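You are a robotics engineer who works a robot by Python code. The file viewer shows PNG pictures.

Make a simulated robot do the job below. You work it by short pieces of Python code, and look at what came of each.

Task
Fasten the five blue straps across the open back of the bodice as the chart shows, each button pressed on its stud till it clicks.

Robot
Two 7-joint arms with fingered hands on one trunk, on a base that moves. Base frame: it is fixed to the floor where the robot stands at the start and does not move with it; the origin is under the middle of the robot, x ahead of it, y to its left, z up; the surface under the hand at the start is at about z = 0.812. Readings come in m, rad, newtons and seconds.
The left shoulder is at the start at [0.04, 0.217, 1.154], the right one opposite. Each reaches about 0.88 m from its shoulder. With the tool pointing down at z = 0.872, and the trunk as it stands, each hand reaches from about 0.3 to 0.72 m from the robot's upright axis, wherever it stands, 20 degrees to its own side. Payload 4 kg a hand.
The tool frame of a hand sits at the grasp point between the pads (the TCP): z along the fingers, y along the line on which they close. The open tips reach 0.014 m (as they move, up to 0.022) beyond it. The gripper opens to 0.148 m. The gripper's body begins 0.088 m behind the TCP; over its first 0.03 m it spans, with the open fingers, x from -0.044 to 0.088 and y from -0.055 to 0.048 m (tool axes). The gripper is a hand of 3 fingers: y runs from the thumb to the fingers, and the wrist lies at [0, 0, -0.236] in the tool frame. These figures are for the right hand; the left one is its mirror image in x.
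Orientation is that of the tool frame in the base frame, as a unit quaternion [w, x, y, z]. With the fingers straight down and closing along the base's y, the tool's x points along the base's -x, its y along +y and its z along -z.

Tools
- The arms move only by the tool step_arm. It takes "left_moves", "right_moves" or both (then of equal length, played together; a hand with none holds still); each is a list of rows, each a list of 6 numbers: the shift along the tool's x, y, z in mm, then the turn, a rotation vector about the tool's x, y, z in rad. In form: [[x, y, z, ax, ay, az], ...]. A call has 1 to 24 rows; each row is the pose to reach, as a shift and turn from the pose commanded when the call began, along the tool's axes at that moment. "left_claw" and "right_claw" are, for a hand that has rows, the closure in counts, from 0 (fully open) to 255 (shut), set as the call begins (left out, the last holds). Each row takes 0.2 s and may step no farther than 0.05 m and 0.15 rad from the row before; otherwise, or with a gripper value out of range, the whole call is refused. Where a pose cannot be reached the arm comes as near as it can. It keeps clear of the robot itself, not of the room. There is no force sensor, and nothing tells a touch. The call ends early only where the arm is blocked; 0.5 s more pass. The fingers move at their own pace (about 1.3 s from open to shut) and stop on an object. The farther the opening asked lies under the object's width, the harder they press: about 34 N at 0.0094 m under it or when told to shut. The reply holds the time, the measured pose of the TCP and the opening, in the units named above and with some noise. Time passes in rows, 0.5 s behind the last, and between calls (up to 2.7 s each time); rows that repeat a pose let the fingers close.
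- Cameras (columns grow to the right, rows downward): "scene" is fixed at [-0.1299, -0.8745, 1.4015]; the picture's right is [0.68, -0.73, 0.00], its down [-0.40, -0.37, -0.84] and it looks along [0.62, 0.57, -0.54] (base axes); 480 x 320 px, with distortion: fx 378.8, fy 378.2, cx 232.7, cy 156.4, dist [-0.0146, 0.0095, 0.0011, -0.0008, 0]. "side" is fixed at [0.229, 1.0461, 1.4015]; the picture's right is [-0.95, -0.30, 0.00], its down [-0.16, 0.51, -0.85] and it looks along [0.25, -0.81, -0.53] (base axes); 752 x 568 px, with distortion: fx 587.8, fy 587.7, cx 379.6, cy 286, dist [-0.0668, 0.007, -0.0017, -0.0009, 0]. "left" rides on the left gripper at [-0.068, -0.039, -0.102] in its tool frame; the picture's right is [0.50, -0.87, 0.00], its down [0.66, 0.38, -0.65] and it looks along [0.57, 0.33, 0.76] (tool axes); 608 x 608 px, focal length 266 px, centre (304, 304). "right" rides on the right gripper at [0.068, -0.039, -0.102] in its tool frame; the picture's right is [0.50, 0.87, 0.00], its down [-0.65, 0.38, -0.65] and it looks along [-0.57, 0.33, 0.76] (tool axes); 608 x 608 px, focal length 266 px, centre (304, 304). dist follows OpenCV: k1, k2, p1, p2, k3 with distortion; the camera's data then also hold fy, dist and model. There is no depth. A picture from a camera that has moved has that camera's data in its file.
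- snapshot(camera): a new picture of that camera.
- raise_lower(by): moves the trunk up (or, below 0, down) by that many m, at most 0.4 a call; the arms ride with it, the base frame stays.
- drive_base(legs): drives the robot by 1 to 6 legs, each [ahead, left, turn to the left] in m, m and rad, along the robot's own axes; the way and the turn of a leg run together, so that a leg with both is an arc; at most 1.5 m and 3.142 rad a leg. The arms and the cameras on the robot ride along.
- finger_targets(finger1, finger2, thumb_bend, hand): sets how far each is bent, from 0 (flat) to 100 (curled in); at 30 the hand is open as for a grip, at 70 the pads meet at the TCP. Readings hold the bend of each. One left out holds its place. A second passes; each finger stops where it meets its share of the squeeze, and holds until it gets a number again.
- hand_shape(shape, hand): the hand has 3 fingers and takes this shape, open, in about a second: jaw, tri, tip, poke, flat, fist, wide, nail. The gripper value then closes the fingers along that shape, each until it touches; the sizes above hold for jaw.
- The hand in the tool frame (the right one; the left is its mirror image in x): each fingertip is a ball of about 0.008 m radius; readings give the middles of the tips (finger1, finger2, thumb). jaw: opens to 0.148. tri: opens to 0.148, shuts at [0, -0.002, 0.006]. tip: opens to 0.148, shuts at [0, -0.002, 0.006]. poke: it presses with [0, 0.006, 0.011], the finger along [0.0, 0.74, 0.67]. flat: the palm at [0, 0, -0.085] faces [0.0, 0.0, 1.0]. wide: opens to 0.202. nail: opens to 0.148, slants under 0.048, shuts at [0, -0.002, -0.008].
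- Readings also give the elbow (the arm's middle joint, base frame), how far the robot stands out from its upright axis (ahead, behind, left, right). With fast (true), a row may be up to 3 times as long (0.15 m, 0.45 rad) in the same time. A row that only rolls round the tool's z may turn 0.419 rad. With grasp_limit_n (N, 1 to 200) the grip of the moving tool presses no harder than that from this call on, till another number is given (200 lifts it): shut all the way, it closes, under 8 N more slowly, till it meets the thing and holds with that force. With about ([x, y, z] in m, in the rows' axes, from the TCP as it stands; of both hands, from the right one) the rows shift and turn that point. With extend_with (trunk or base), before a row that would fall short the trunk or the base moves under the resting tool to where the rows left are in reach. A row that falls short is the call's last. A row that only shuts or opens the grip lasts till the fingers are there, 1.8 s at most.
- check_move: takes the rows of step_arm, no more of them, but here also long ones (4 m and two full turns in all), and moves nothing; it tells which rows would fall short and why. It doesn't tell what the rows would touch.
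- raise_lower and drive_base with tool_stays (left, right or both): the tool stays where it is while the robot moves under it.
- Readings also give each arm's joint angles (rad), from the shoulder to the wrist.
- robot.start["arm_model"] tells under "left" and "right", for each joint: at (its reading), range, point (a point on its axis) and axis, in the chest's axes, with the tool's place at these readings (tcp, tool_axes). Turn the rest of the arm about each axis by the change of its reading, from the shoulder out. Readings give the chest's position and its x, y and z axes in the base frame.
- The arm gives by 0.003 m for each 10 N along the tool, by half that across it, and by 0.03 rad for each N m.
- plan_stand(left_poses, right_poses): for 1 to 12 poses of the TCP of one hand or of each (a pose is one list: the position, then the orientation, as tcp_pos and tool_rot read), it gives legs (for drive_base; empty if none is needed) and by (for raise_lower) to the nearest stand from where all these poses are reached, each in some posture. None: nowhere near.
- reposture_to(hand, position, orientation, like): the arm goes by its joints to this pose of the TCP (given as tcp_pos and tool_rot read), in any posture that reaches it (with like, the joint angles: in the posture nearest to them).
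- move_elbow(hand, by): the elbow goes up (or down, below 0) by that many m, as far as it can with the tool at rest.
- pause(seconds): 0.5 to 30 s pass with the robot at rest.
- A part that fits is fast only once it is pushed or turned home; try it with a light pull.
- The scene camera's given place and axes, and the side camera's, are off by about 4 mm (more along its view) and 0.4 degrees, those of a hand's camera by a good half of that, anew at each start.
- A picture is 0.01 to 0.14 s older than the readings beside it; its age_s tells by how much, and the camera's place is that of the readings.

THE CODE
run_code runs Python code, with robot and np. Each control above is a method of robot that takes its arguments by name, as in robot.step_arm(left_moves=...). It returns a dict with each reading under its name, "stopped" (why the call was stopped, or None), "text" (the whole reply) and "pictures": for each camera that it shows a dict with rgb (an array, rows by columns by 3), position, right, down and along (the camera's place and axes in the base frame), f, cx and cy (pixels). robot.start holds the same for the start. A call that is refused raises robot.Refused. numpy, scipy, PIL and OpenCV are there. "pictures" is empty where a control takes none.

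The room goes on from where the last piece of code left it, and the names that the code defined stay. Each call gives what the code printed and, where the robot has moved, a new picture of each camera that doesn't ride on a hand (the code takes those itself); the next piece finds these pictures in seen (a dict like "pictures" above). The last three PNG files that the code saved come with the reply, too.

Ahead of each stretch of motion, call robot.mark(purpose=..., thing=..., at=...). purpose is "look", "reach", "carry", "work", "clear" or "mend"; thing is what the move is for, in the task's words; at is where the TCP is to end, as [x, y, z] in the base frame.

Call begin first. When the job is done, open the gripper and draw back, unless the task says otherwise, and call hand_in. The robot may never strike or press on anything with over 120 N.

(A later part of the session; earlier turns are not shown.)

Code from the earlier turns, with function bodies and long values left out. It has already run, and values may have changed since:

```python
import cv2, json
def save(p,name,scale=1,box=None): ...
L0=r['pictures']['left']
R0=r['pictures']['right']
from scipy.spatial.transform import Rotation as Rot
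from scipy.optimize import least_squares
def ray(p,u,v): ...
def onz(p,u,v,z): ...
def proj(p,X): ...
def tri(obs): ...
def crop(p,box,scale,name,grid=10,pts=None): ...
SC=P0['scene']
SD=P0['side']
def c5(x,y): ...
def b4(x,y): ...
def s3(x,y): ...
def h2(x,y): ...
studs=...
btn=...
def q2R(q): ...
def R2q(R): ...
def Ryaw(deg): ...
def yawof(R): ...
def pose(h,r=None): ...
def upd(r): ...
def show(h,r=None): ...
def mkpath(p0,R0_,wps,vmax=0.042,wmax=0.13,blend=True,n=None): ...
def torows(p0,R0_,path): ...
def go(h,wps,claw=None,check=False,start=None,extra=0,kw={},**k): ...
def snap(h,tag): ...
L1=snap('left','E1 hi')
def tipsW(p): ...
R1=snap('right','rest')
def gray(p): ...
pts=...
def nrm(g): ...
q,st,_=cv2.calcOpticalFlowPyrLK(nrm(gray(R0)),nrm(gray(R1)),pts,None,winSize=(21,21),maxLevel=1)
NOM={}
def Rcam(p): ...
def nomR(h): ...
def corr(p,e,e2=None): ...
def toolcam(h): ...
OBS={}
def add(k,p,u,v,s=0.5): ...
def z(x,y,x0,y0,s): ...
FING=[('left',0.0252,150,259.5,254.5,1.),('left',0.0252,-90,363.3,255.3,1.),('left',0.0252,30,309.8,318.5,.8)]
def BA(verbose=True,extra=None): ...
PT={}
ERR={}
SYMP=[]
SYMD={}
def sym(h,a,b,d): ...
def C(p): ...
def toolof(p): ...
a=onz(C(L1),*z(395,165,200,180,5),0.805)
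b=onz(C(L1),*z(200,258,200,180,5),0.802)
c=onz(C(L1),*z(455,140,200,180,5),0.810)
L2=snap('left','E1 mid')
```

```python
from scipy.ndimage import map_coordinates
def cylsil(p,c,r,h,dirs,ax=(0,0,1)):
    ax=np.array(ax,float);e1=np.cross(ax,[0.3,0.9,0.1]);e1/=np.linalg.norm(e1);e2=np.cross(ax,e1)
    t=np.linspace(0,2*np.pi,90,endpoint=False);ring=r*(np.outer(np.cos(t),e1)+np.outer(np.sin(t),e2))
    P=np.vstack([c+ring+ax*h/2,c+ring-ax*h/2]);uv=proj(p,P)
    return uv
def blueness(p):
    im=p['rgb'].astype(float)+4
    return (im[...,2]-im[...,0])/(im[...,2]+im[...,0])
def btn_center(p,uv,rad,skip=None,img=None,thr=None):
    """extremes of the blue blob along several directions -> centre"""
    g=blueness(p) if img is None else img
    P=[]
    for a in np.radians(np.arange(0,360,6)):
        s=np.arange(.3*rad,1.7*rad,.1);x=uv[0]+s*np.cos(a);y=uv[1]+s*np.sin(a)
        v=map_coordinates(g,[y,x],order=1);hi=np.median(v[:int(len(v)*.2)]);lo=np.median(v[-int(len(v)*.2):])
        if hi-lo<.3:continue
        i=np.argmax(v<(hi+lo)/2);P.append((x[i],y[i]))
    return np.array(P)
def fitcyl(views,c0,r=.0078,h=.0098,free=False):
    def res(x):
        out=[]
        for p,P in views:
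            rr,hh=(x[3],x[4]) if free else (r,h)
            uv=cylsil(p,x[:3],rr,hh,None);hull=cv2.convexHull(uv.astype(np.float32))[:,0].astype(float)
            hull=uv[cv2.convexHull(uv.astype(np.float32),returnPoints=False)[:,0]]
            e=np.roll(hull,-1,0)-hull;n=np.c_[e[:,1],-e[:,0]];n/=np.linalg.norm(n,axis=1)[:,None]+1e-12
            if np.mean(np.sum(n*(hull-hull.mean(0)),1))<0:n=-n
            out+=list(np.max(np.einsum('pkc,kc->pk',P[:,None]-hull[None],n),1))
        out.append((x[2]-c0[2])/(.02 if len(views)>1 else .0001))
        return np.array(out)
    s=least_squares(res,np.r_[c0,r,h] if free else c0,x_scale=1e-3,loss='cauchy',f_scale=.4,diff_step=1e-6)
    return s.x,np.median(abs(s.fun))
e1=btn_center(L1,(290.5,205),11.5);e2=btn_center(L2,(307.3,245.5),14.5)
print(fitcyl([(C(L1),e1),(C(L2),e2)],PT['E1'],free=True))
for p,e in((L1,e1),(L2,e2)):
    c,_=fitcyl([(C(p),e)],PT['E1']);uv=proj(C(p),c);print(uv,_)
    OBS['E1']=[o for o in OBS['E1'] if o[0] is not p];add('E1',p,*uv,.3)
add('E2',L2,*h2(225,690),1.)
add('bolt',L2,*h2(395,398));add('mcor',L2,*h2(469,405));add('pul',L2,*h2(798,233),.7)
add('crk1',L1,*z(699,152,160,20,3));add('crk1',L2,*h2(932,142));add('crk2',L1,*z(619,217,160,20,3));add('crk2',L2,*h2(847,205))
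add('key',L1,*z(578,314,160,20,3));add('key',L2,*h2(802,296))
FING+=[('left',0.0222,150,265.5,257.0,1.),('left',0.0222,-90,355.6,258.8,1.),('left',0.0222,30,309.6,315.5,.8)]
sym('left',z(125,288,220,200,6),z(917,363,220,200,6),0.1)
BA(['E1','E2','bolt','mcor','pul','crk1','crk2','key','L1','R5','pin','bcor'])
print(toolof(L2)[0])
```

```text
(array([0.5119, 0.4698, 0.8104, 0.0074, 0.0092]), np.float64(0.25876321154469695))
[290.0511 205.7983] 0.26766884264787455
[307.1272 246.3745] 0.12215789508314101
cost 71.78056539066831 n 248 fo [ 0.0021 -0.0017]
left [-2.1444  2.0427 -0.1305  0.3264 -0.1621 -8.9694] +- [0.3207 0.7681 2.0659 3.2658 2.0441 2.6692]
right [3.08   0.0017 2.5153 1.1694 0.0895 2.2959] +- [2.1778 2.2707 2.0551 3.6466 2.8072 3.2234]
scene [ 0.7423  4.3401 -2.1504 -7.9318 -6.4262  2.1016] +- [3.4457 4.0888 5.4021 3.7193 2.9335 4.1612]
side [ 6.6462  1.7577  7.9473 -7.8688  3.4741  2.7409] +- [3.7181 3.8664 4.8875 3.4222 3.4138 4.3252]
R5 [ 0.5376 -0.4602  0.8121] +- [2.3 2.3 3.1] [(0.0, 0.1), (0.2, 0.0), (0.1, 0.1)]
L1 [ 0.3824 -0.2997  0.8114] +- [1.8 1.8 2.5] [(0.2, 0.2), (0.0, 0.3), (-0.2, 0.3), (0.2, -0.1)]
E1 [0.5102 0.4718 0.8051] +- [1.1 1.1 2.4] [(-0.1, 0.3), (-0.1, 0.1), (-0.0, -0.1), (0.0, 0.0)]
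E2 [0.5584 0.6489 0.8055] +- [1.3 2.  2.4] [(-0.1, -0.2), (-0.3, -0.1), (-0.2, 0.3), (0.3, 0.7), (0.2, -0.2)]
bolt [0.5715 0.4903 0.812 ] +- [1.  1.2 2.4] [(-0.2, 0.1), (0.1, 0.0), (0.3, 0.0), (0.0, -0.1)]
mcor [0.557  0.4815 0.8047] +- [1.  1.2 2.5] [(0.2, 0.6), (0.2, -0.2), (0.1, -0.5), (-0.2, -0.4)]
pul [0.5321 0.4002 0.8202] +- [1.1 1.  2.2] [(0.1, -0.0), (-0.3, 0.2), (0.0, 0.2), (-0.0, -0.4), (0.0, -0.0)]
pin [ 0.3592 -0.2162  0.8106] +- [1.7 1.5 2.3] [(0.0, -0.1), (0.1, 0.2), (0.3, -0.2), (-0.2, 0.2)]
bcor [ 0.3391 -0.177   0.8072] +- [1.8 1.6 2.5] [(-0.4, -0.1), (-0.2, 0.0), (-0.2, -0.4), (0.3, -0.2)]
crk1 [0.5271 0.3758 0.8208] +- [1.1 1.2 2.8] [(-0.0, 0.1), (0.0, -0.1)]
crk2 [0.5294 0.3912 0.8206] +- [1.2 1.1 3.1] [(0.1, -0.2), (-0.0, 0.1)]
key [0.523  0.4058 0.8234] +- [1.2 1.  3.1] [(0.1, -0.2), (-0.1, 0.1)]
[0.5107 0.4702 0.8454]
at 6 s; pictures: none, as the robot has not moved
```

```python
r=go('left',[([0.5102,0.4718,0.8135],Ryaw(-15))],start=toolof(L2),vmax=0.012)
L3=snap('left','E1 low');print(toolof(L3)[0],yawof(toolof(L3)[1]))
save(L3,'a.png',2);crop(L3,(220,200,400,360),6,'b.png',pts=[proj(C(L3),PT['E1'])])
crop(seen['side'],(260,350,360,440),10,'c.png')
```

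```text
t=7.4 left p=[0.5117 0.4726 0.8147] yaw=-14.9 tilt=[-0.0149 -0.1136] open=0.0283 stopped=None
   tips [[-0.0194, 0.011, 0.0062], [0.0193, 0.0108, 0.0054], [-0.0003, -0.0224, 0.0056]] bend [63.0, 62.0, 63.0] 
   q [1.559, 1.045, -1.902, 1.342, -1.916, 1.463, -1.967] elbow [0.2457, 0.5171, 1.1433]
[0.5113 0.4715 0.8144] -14.950853741826009
at 7 s; pictures: scene, side, a.png, b.png, c.png
```

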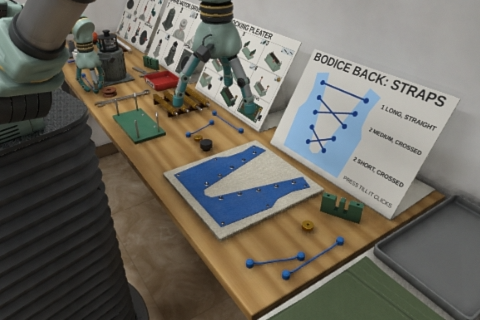

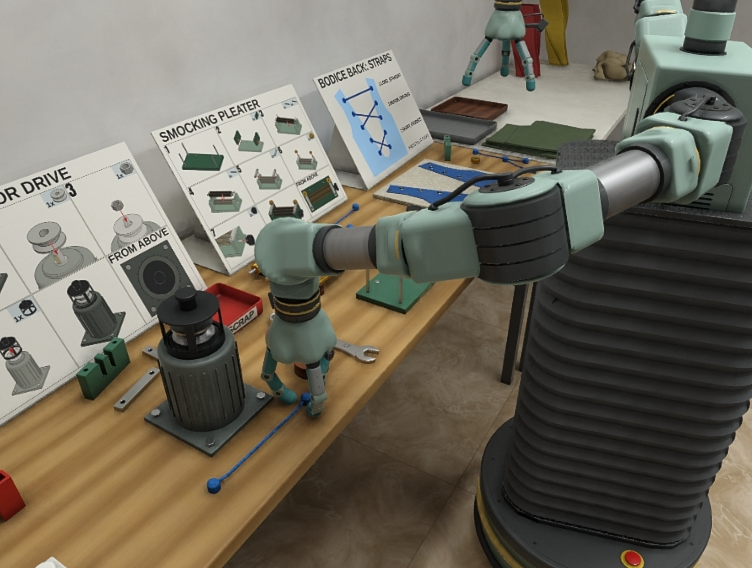

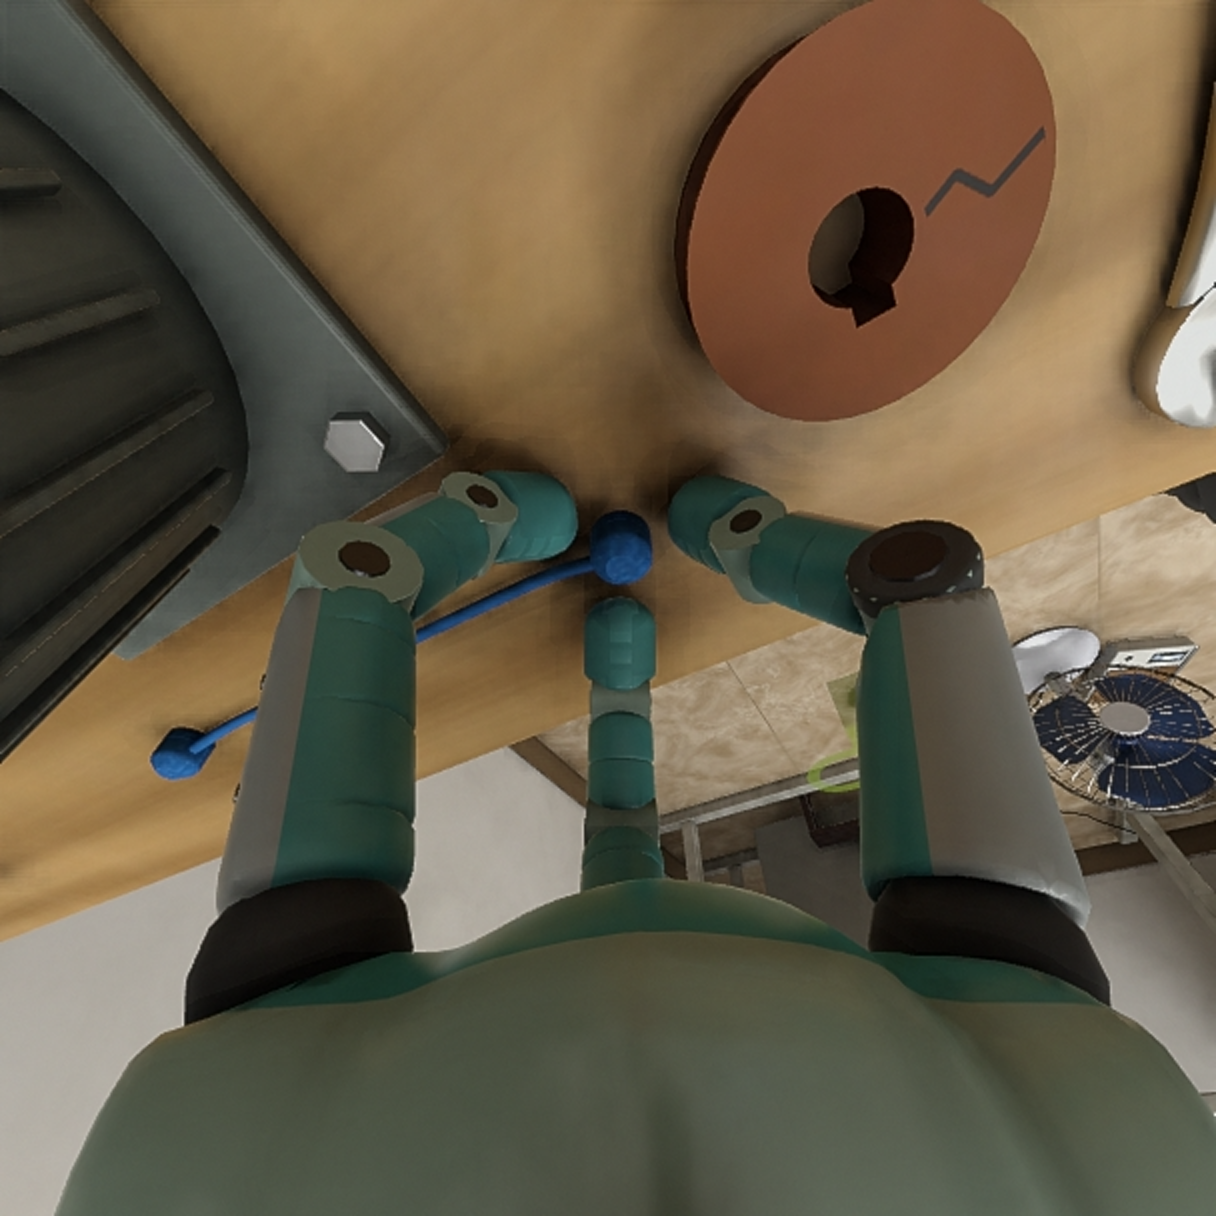

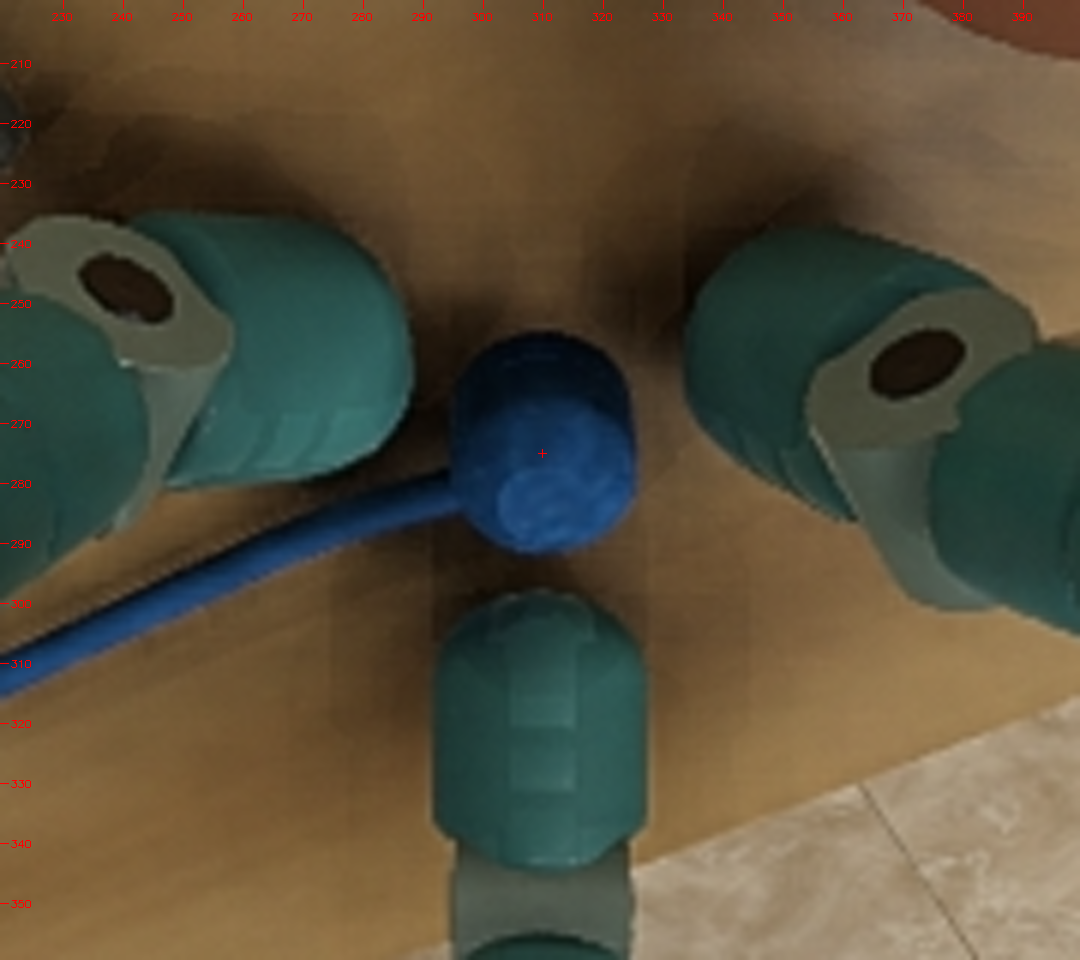

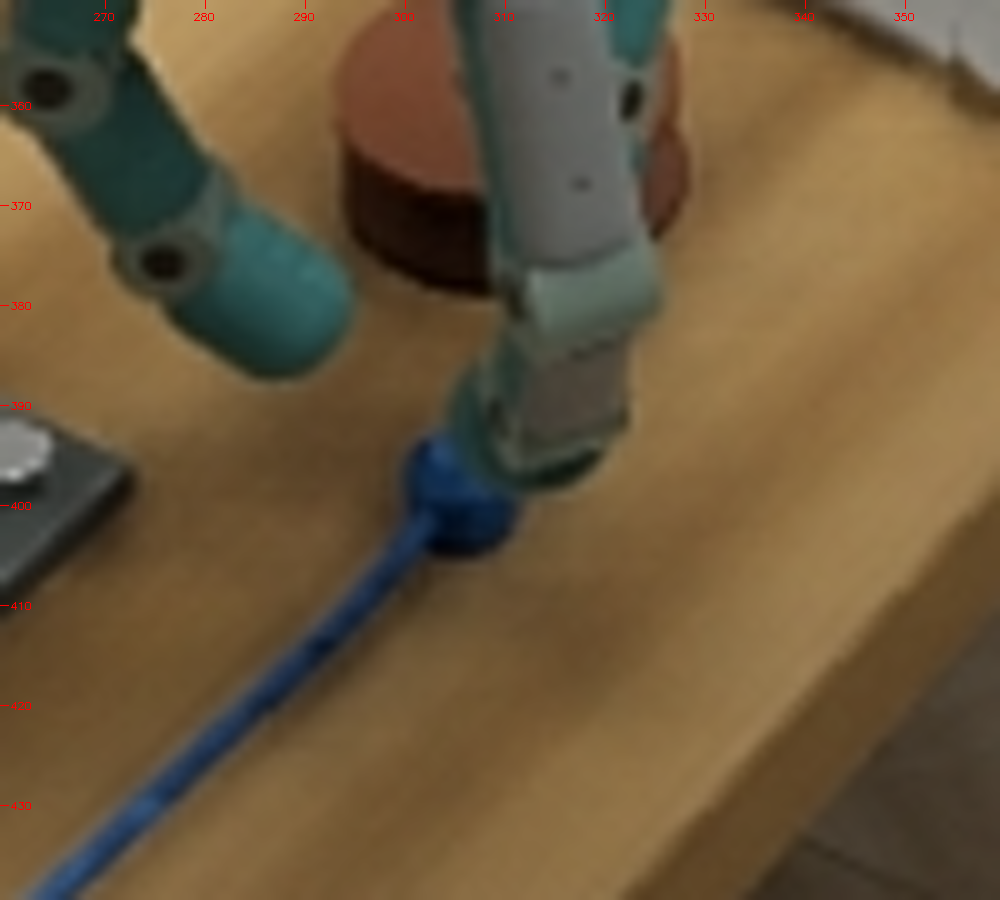

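```python
e3=btn_center(L3,(310,273),17)
c,_=fitcyl([(C(L3),e3)],PT['E1']);uv=proj(C(L3),c);print(uv,_)
add('E1',L3,*uv,.3)
add('E2',L3,*h2(180,753),1.)
add('bolt',L3,*h2(354,445));add('mcor',L3,*h2(445,453));add('pul',L3,*h2(860,247),1.)
add('crk1',L3,*h2(1044,130));add('crk2',L3,*h2(926,213));add('key',L3,*h2(857,328))
BA(['E1','E2','bolt','mcor','pul','crk1','crk2','key','L1','R5','pin','bcor'])
print(toolof(L3)[0])
print(fitcyl([(C(L1),e1),(C(L2),e2),(C(L3),e3)],PT['E1'],free=True))
sdc=corr(seen['side'],ERR['side']);tp,TR=toolof(L3)
crop(seen['side'],(260,350,360,440),10,'c.png',pts=list(proj(sdc,tp+TR.apply(L3['tips'])))+[proj(sdc,PT['E1'])])
crop(L3,(60,345,140,405),12,'b.png')
```

```text
[309.7773 273.9614] 0.11522889104921297
cost 76.3609905281302 n 270 fo [ 0.0021 -0.0017]
left [-2.1588  2.1422 -0.0773  1.0756 -0.0388 -8.9715] +- [0.2962 0.7528 2.0598 3.0338 1.8533 2.5476]
right [ 2.8845 -0.0778  2.5397  1.2216 -0.0361  2.2034] +- [2.1386 2.252  2.033  3.6303 2.7763 3.1949]
scene [ 0.8656  4.3609 -2.353  -8.0864 -6.3062  1.9404] +- [3.4324 4.0885 5.3709 3.6923 2.9294 4.1432]
side [ 6.6555  1.9086  7.6886 -7.8431  3.4163  2.6304] +- [3.7091 3.8535 4.6162 3.4184 3.3994 4.2195]
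R5 [ 0.5378 -0.4605  0.812 ] +- [2.3 2.2 3.1] [(0.0, 0.1), (0.2, 0.0), (0.1, 0.1)]
L1 [ 0.3825 -0.2999  0.8113] +- [1.8 1.7 2.4] [(0.2, 0.2), (0.0, 0.2), (-0.2, 0.3), (0.1, -0.1)]
E1 [0.5102 0.4719 0.8046] +- [1.1 1.  2.1] [(-0.1, 0.3), (-0.1, 0.3), (-0.0, -0.1), (0.1, 0.0), (-0.1, 0.0)]
E2 [0.5586 0.6489 0.8051] +- [1.2 1.9 2.2] [(-0.1, -0.2), (-0.3, -0.1), (-0.2, 0.3), (0.3, 0.6), (-0.0, -0.3), (0.2, 0.1)]
bolt [0.5717 0.4904 0.8116] +- [1.  1.2 2.2] [(-0.1, -0.1), (0.1, -0.0), (0.3, 0.1), (0.1, -0.2), (-0.1, 0.2)]
mcor [0.5569 0.4814 0.8052] +- [1.  1.2 2.3] [(0.2, 0.9), (0.0, 0.0), (0.1, -0.9), (-0.1, 0.2), (-0.1, -0.7)]
pul [0.5322 0.4001 0.8198] +- [1.  1.  2.1] [(-0.0, -0.2), (-0.2, 0.1), (0.0, 0.3), (-0.0, -0.4), (0.2, -0.2), (-0.1, 0.8)]
pin [ 0.3593 -0.2164  0.8104] +- [1.7 1.4 2.3] [(0.0, -0.1), (0.1, 0.2), (0.3, -0.2), (-0.2, 0.2)]
bcor [ 0.3391 -0.1772  0.807 ] +- [1.7 1.5 2.4] [(-0.4, -0.1), (-0.2, 0.0), (-0.2, -0.4), (0.3, -0.2)]
crk1 [0.527  0.3755 0.8197] +- [1.1 1.  2.2] [(0.0, 0.1), (-0.0, -0.1), (0.0, 0.0)]
crk2 [0.5295 0.391  0.8201] +- [1.1 1.  2.3] [(-0.0, -0.3), (0.1, 0.0), (-0.1, 0.1)]
key [0.5223 0.4057 0.82  ] +- [1.1 1.  2.4] [(0.2, 0.2), (-0.7, 0.0), (0.4, -0.1)]
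[0.5111 0.4716 0.8146]
(array([0.5102, 0.4719, 0.8044, 0.0077, 0.01  ]), np.float64(0.2262025839727199))
at 7 s; pictures: c.png, b.png
```

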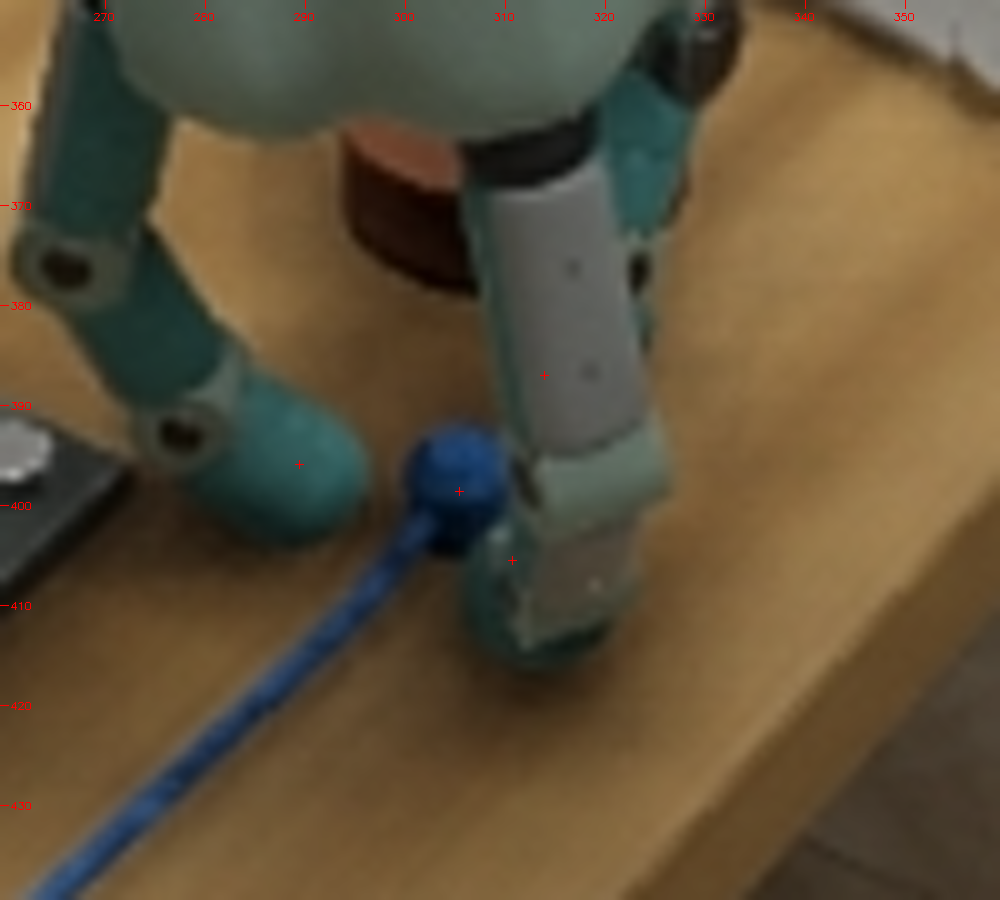

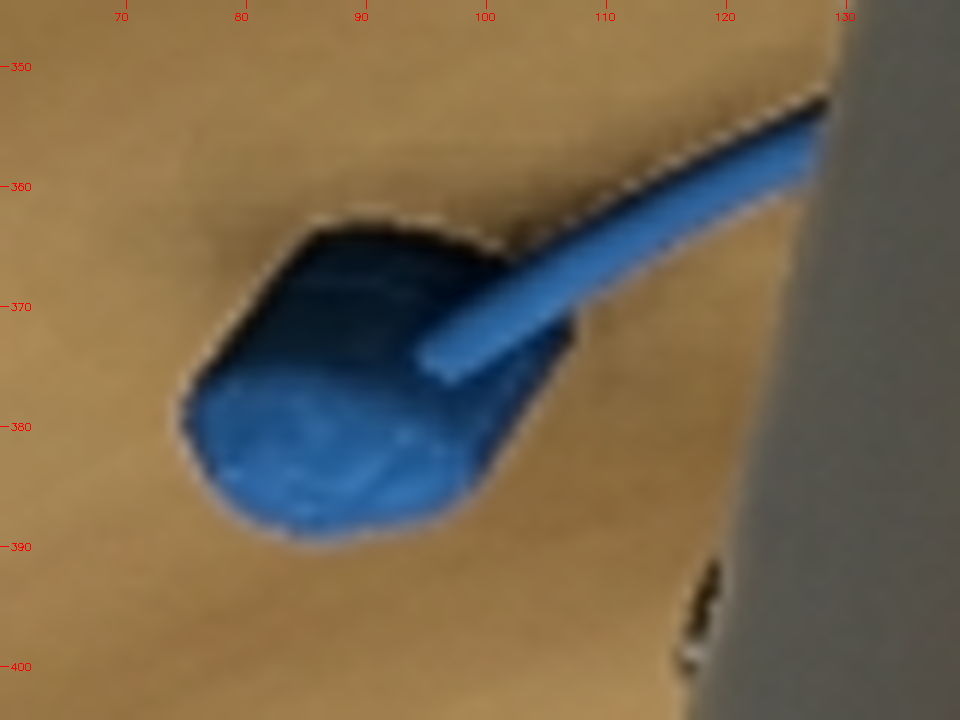

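```python
tp,TR=toolof(L3)
r=go('left',[(tp+[-0.0008,0.0003,-0.0010],TR)],start=(tp,TR),n=2,extra=2,claw=255,kw=dict(grasp_limit_n=20))
L4=snap('left','E1 grip');print(toolof(L4)[0],yawof(toolof(L4)[1]))
crop(L4,(220,200,400,360),6,'b.png',pts=[proj(C(L4),PT['E1'])])
crop(r['pictures']['side'],(260,350,360,440),10,'c.png')
```

```text
t=8.9 left p=[0.5111 0.4718 0.8136] yaw=-15.4 tilt=[-0.3407  0.0461] open=0.0121 stopped=None
   tips [[-0.0108, 0.0073, 0.0056], [0.0102, 0.006, 0.0045], [-0.0003, -0.0106, 0.0056]] bend [68.0, 68.0, 67.0] 
   q [1.559, 1.044, -1.906, 1.344, -1.92, 1.466, -1.974] elbow [0.2457, 0.5171, 1.1433]
[0.5111 0.4713 0.8135] -15.397265466250602
Traceback (most recent call last):
  File "code15", line 6, in <module>
    crop(r['pictures']['side'],(260,350,360,440),10,'c.png')
         ~~~~~~~~~~~~~^^^^^^^^
KeyError: 'side'
at 9 s; pictures: scene, side, b.png
```

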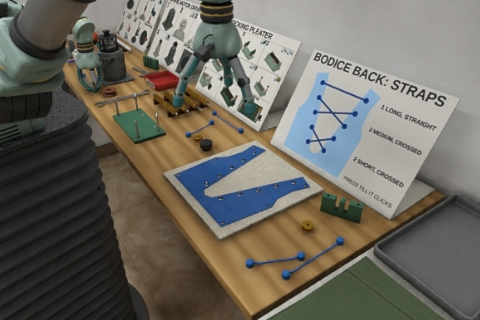

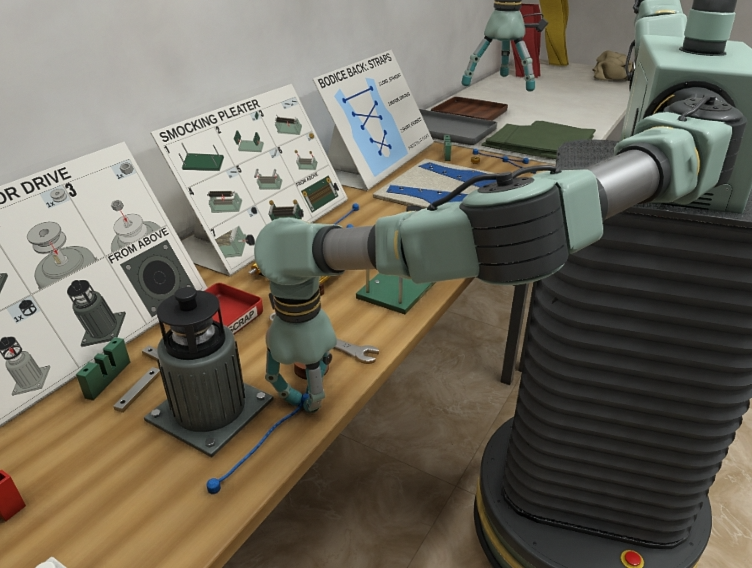

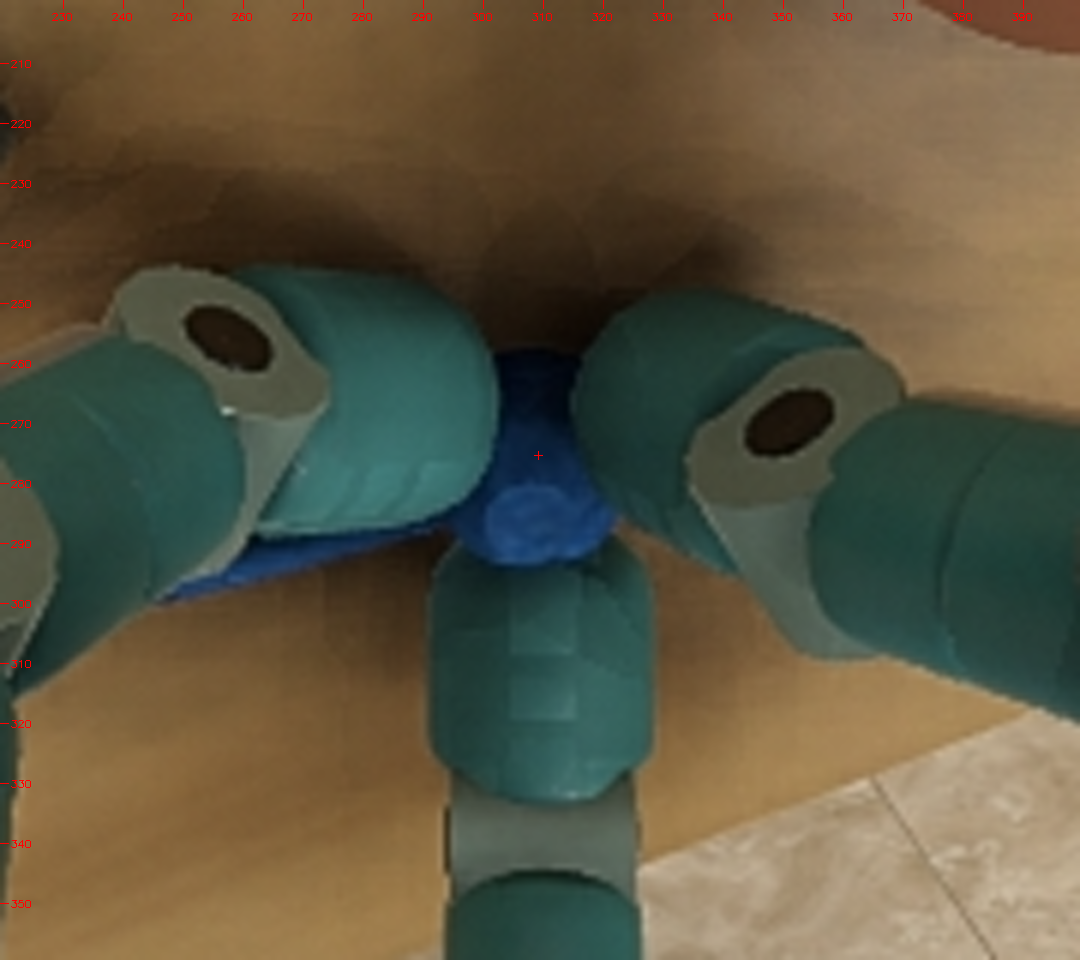

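```python
robot.mark(purpose='carry',thing='long blue strap',at=[0.538,-0.461,0.828])
tp,TR=toolof(L4)
r=go('left',[([0.511,0.473,0.86],Ryaw(-15)),([0.508,0.485,0.99],Ryaw(-15)),([0.50,0.42,1.09],Ryaw(-12))],start=(tp,TR),vmax=0.03)
L5=snap('left','E carry');s=snap('side','')
save(L5,'a.png',2);crop(L5,(220,200,400,360),6,'b.png')
crop(s,(220,150,420,370),5,'c.png')
```

```text
t=11.8 left p=[0.4995 0.4206 1.0887] yaw=-11.8 tilt=[ 0.1139 -0.0118] open=0.0122 stopped=None
   tips [[-0.012, 0.0065, 0.0051], [0.0102, 0.006, 0.0045], [-0.0003, -0.0106, 0.0056]] bend [68.0, 69.0, 67.0] 
   q [2.168, 0.981, -1.957, 1.436, -2.018, 2.147, -2.103] elbow [0.234, 0.5042, 1.2701]
at 12 s; pictures: scene, side, a.png, b.png, c.png
```

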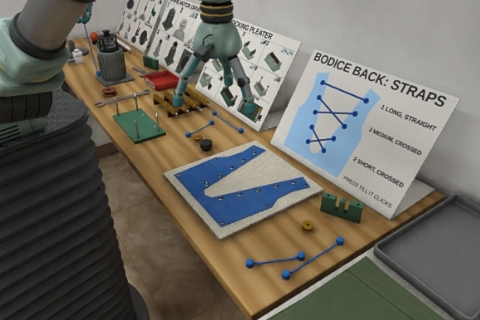

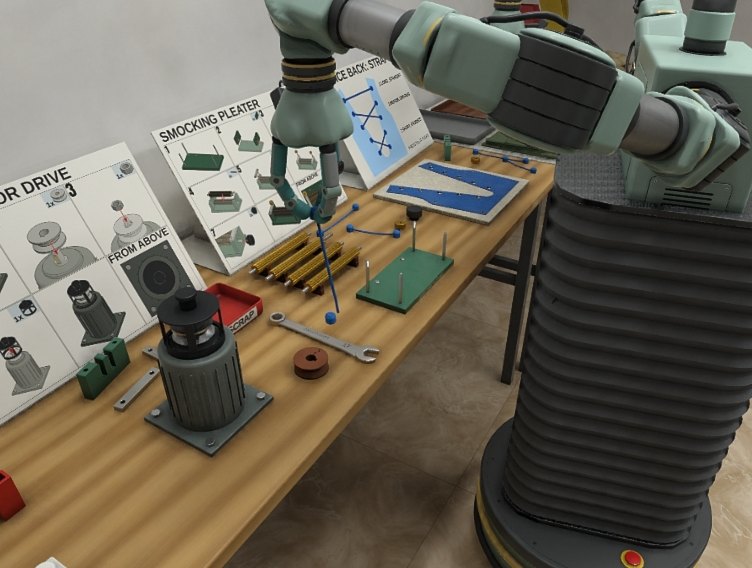

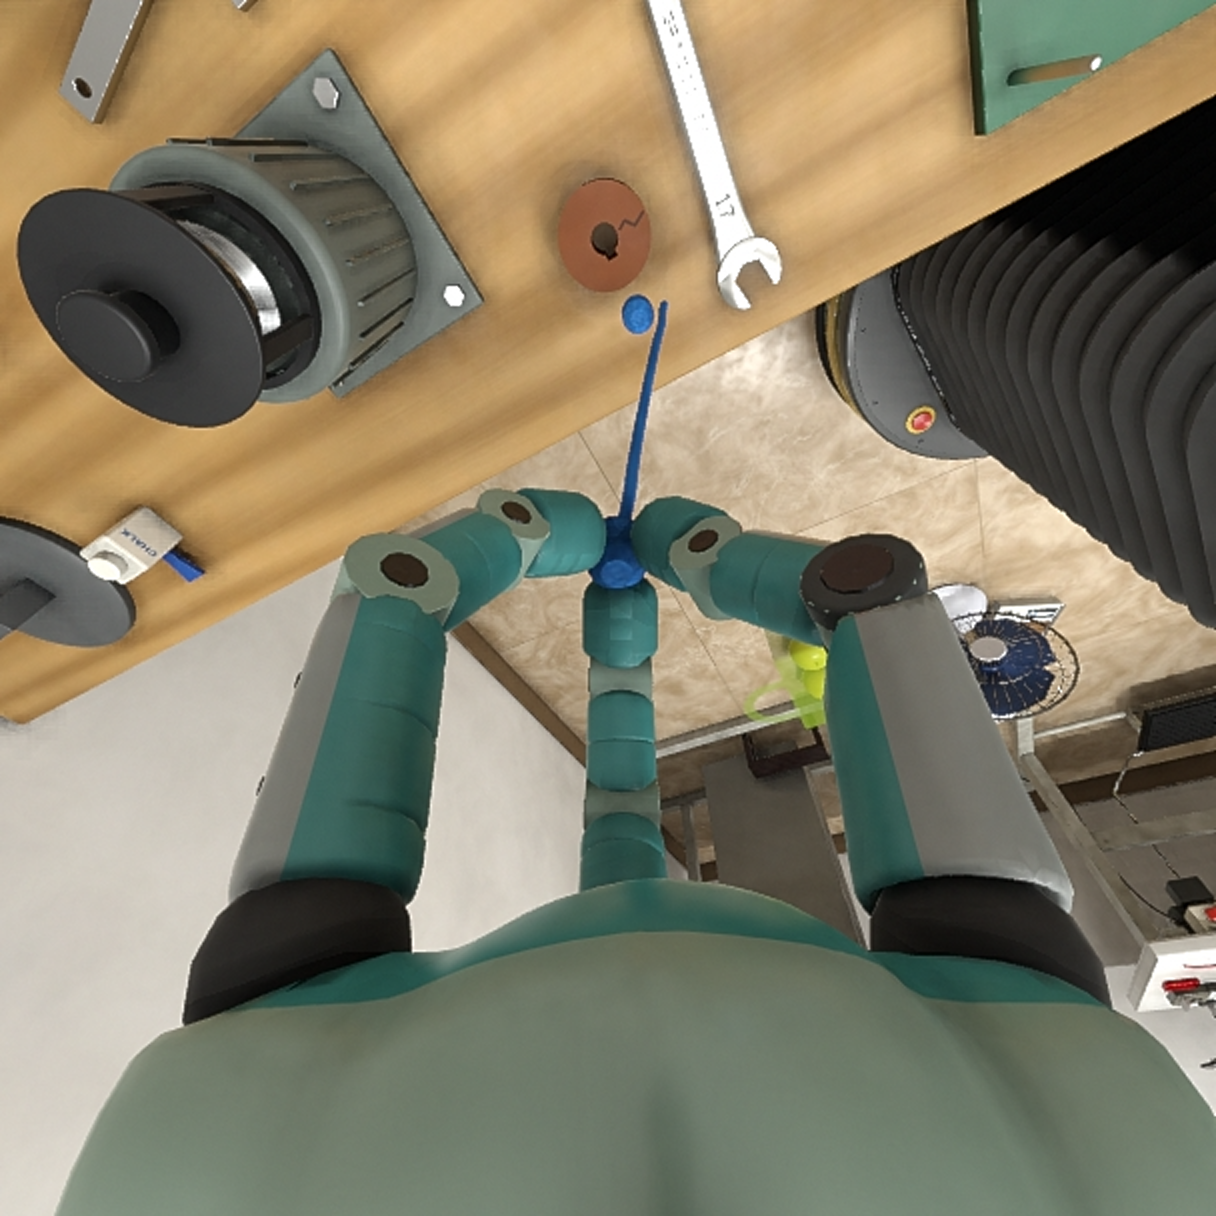

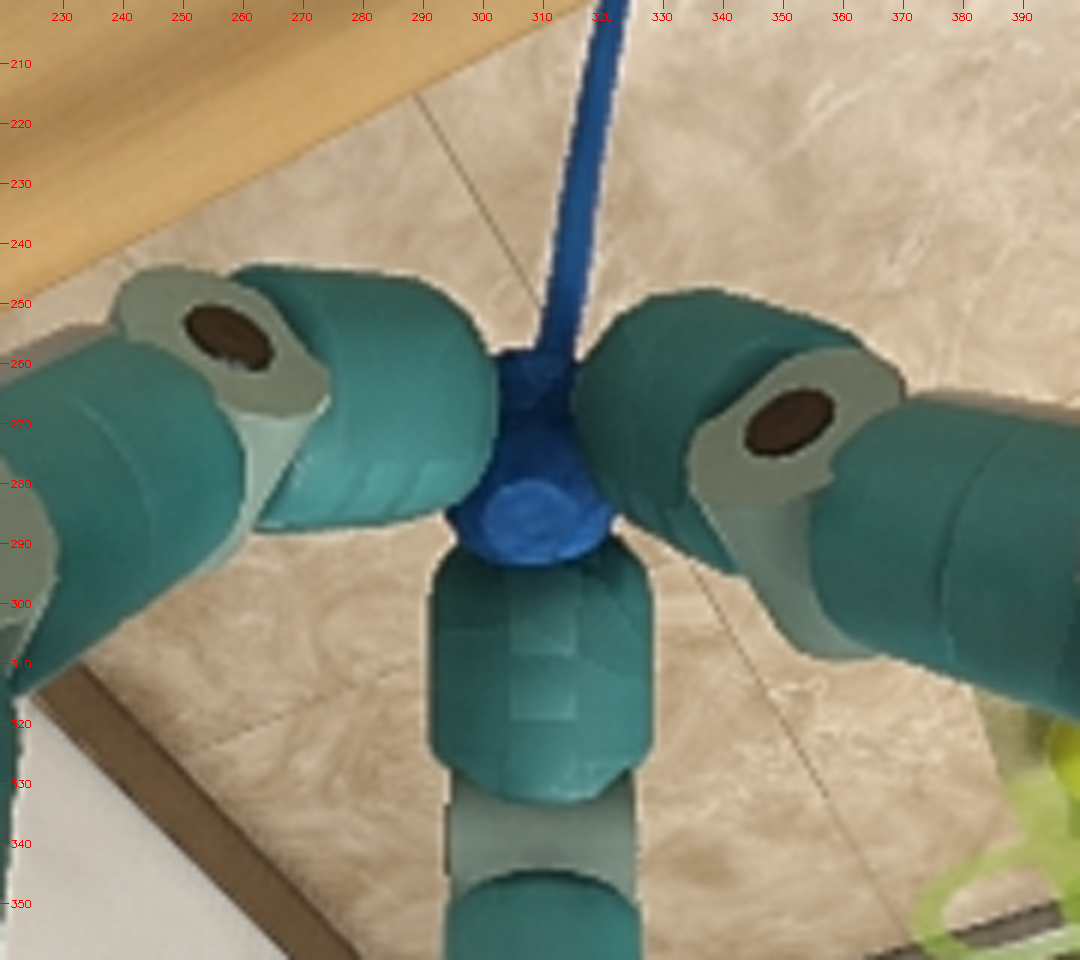

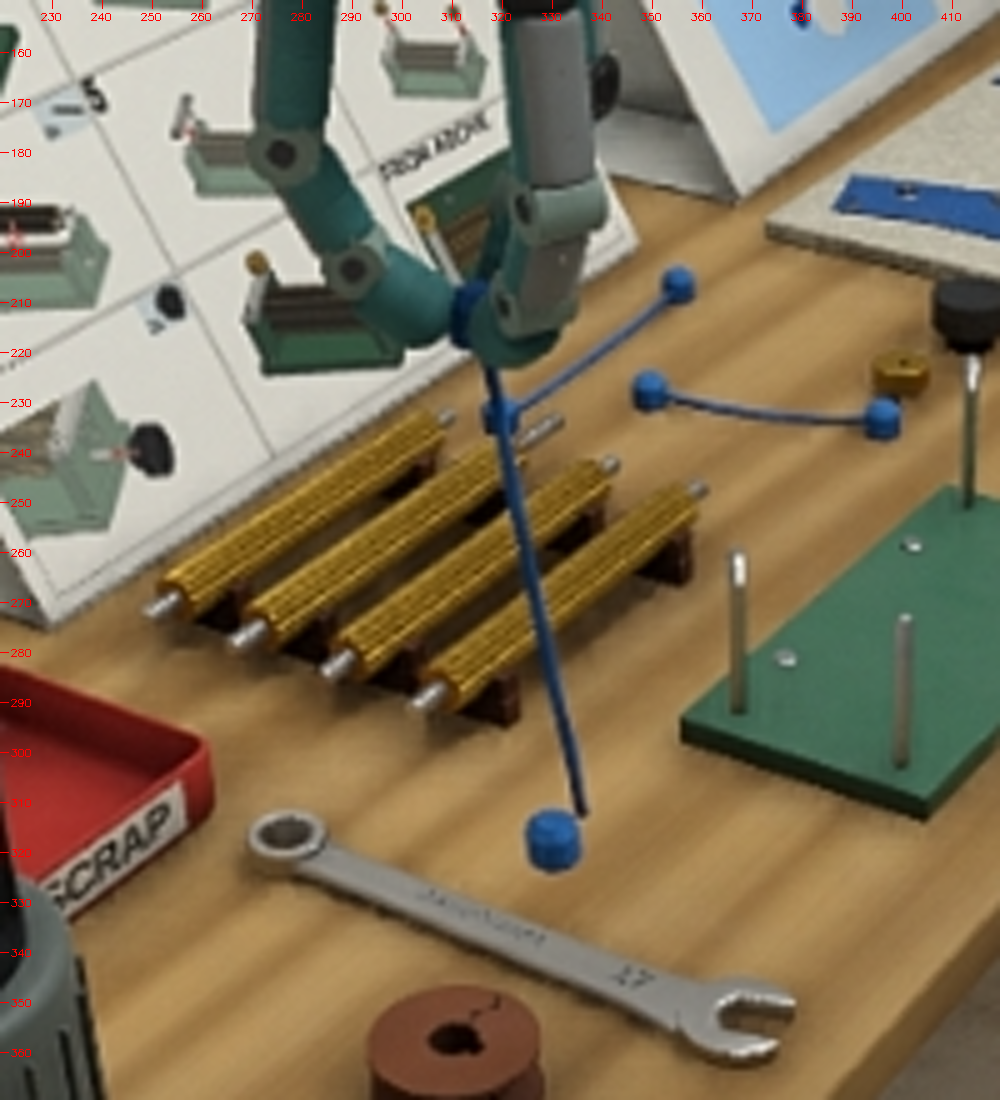

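```python
sdc=corr(s,ERR['side']);scc=corr(seen['scene'],ERR['scene'])
print('button',tri([(C(L5),*h2(637,313)),(sdc,*z(553,840,220,150,5))]))
print('cord end',tri([(C(L5),*h2(663,302)),(sdc,*z(583,813,220,150,5))]))
print(toolof(L5)[0])
crop(L5,(295,130,355,190),14,'a.png');crop(s,(310,290,350,335),18,'b.png');crop(seen['scene'],(70,15,130,95),10,'c.png')
```

```text
button (array([0.5003, 0.3997, 0.9003]), [array([4.7, 2.2]), array([-3.4,  0.7])])
cord end (array([0.4959, 0.3871, 0.902 ]), [array([4.9, 2.3]), array([-3.5,  0.8])])
[0.4982 0.4202 1.0873]
at 12 s; pictures: a.png, b.png, c.png
```

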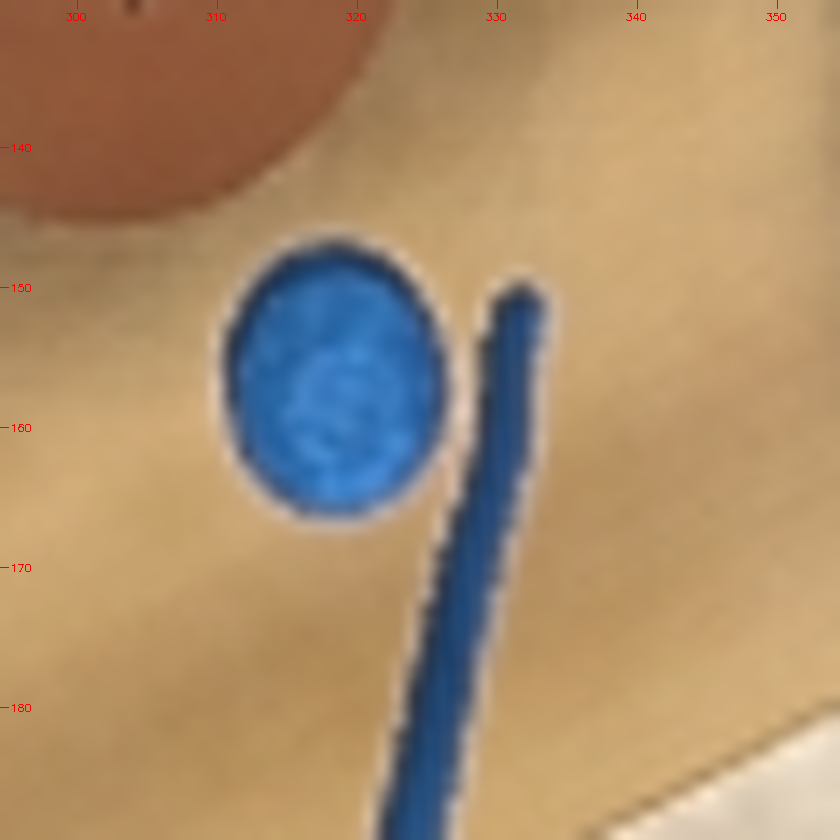

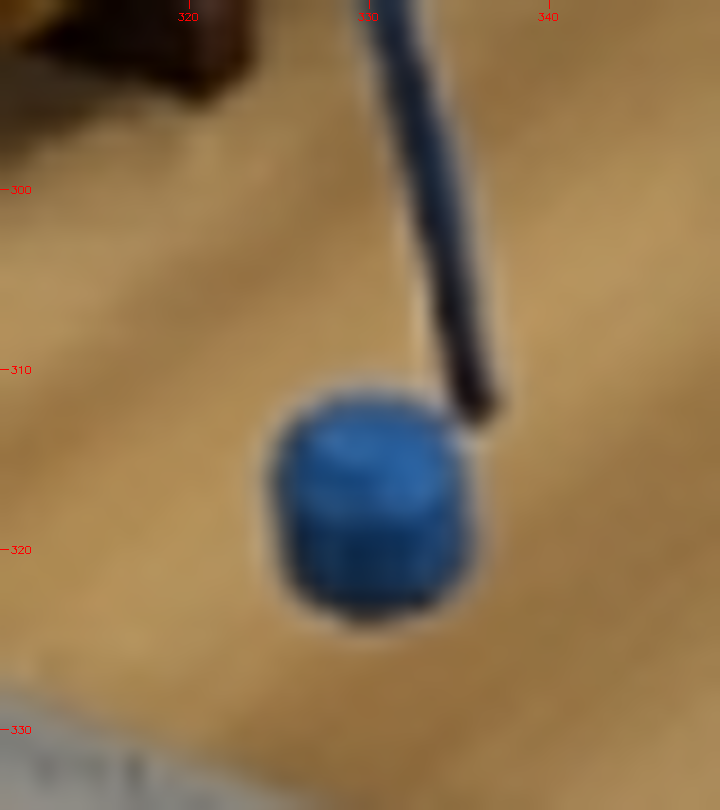

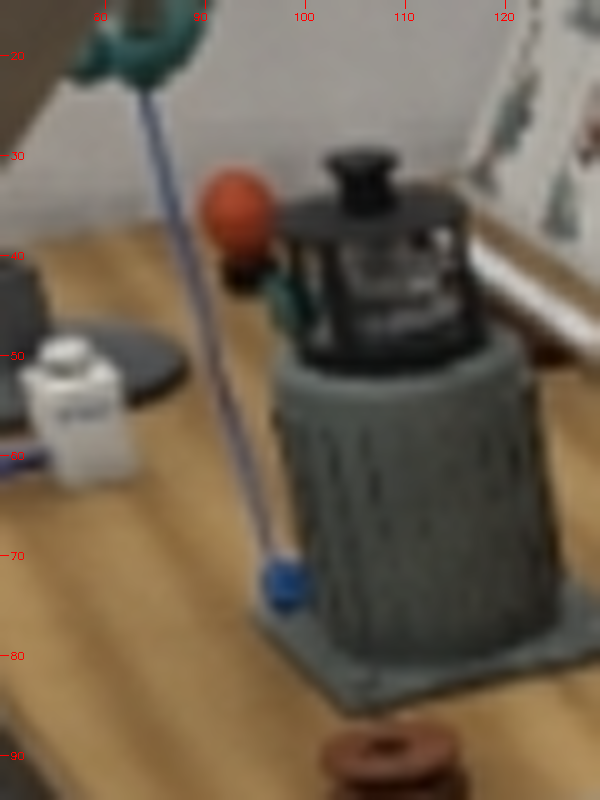

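```python
th=np.radians(-12.7);nv=np.array([np.cos(th),np.sin(th),0]);tv=np.array([-np.sin(th),np.cos(th),0])
for k in ['L1','L2','L3','L4','L5','R1','R2','R3','R4','R5','A1','A2','B1','B2','C1','C2','D1','D2']:print(k,PT[k],np.round([PT[k]@nv,PT[k]@tv],4))
def fut(P,yaw,n0,t0):
    P=np.array(P);return [float(P@nv-n0),float(P@tv-t0),float(P[2])]+R2q(Ryaw(yaw+12.7))
def at(k,zz):return np.r_[PT[k][:2],zz]
for n0,t0 in((.05,-.28),(.05,-.30)):
    Lp=[fut(at('R5',.82),-14,n0,t0),fut(at('L5',1.03),-14,n0,t0),fut(at('L5',.82),-14,n0,t0),fut(at('D1',.812),-14,n0,t0),fut(at('D1',.99),-14,n0,t0),fut(at('R4',.82),-14,n0,t0),fut(at('R1',.82),-14,n0,t0),fut(at('C1',.812),-14,n0,t0)]
    Rp=[fut(at('L4',.82),-14,n0,t0),fut(at('L3',.82),-14,n0,t0),fut(at('L1',.82),-14,n0,t0),fut(at('A2',.812),-14,n0,t0),fut(at('B2',.812),-14,n0,t0),fut(at('A1',.812),-14,n0,t0)]
    print(robot.plan_stand(left_poses=Lp,right_poses=Rp)['text'])
for p in (L0,L5):print([proj(p,[-0.13,-0.8745,zz]) for zz in (0,0.7,1.4)])
```

```text
L1 [ 0.3825 -0.2999  0.8113] [ 0.4391 -0.2085]
L2 [ 0.4308 -0.2997  0.8114] [ 0.4861 -0.1976]
L3 [ 0.4799 -0.2972  0.8113] [ 0.5335 -0.1845]
L4 [ 0.5283 -0.2972  0.8115] [ 0.5807 -0.1737]
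L5 [ 0.5775 -0.295   0.8118] [ 0.6282 -0.1608]
R1 [ 0.3669 -0.3663  0.8107] [ 0.4384 -0.2767]
R2 [ 0.4096 -0.3893  0.8111] [ 0.4851 -0.2897]
R3 [ 0.4519 -0.4138  0.8117] [ 0.5319 -0.3043]
R4 [ 0.4952 -0.4367  0.8117] [ 0.5791 -0.3171]
R5 [ 0.5378 -0.4605  0.812 ] [ 0.6258 -0.331 ]
A1 [ 0.268  -0.5465  0.8015] [ 0.3816 -0.4742]
A2 [ 0.3544 -0.6105  0.8011] [ 0.4799 -0.5176]
B1 [ 0.2946 -0.6164  0.8012] [ 0.4229 -0.5366]
B2 [ 0.4454 -0.6476  0.8022] [ 0.5769 -0.5338]
C1 [ 0.5255 -0.0661  0.8038] [0.5271 0.051 ]
C2 [ 0.6322 -0.0623  0.8037] [0.6304 0.0782]
D1 [ 0.6566 -0.1712  0.8041] [ 0.6781 -0.0227]
D2 [ 0.6867 -0.0205  0.8044] [0.6744 0.131 ]
legs: [[0.075, 0.075, 0.0], [0.0, 0.0, -0.262]]
by: -0.1
legs: [[0.075, 0.075, 0.0], [0.0, 0.0, -0.262]]
by: -0.1
[array([585.7257, 119.8551]), array([895.9556, 169.9176]), array([-5530.0853,  -867.0676])]
[array([837.7554, -84.4463]), array([2581.9992, -606.2493]), array([-694.9316,  374.068 ])]
at 15 s; pictures: scene, side
```

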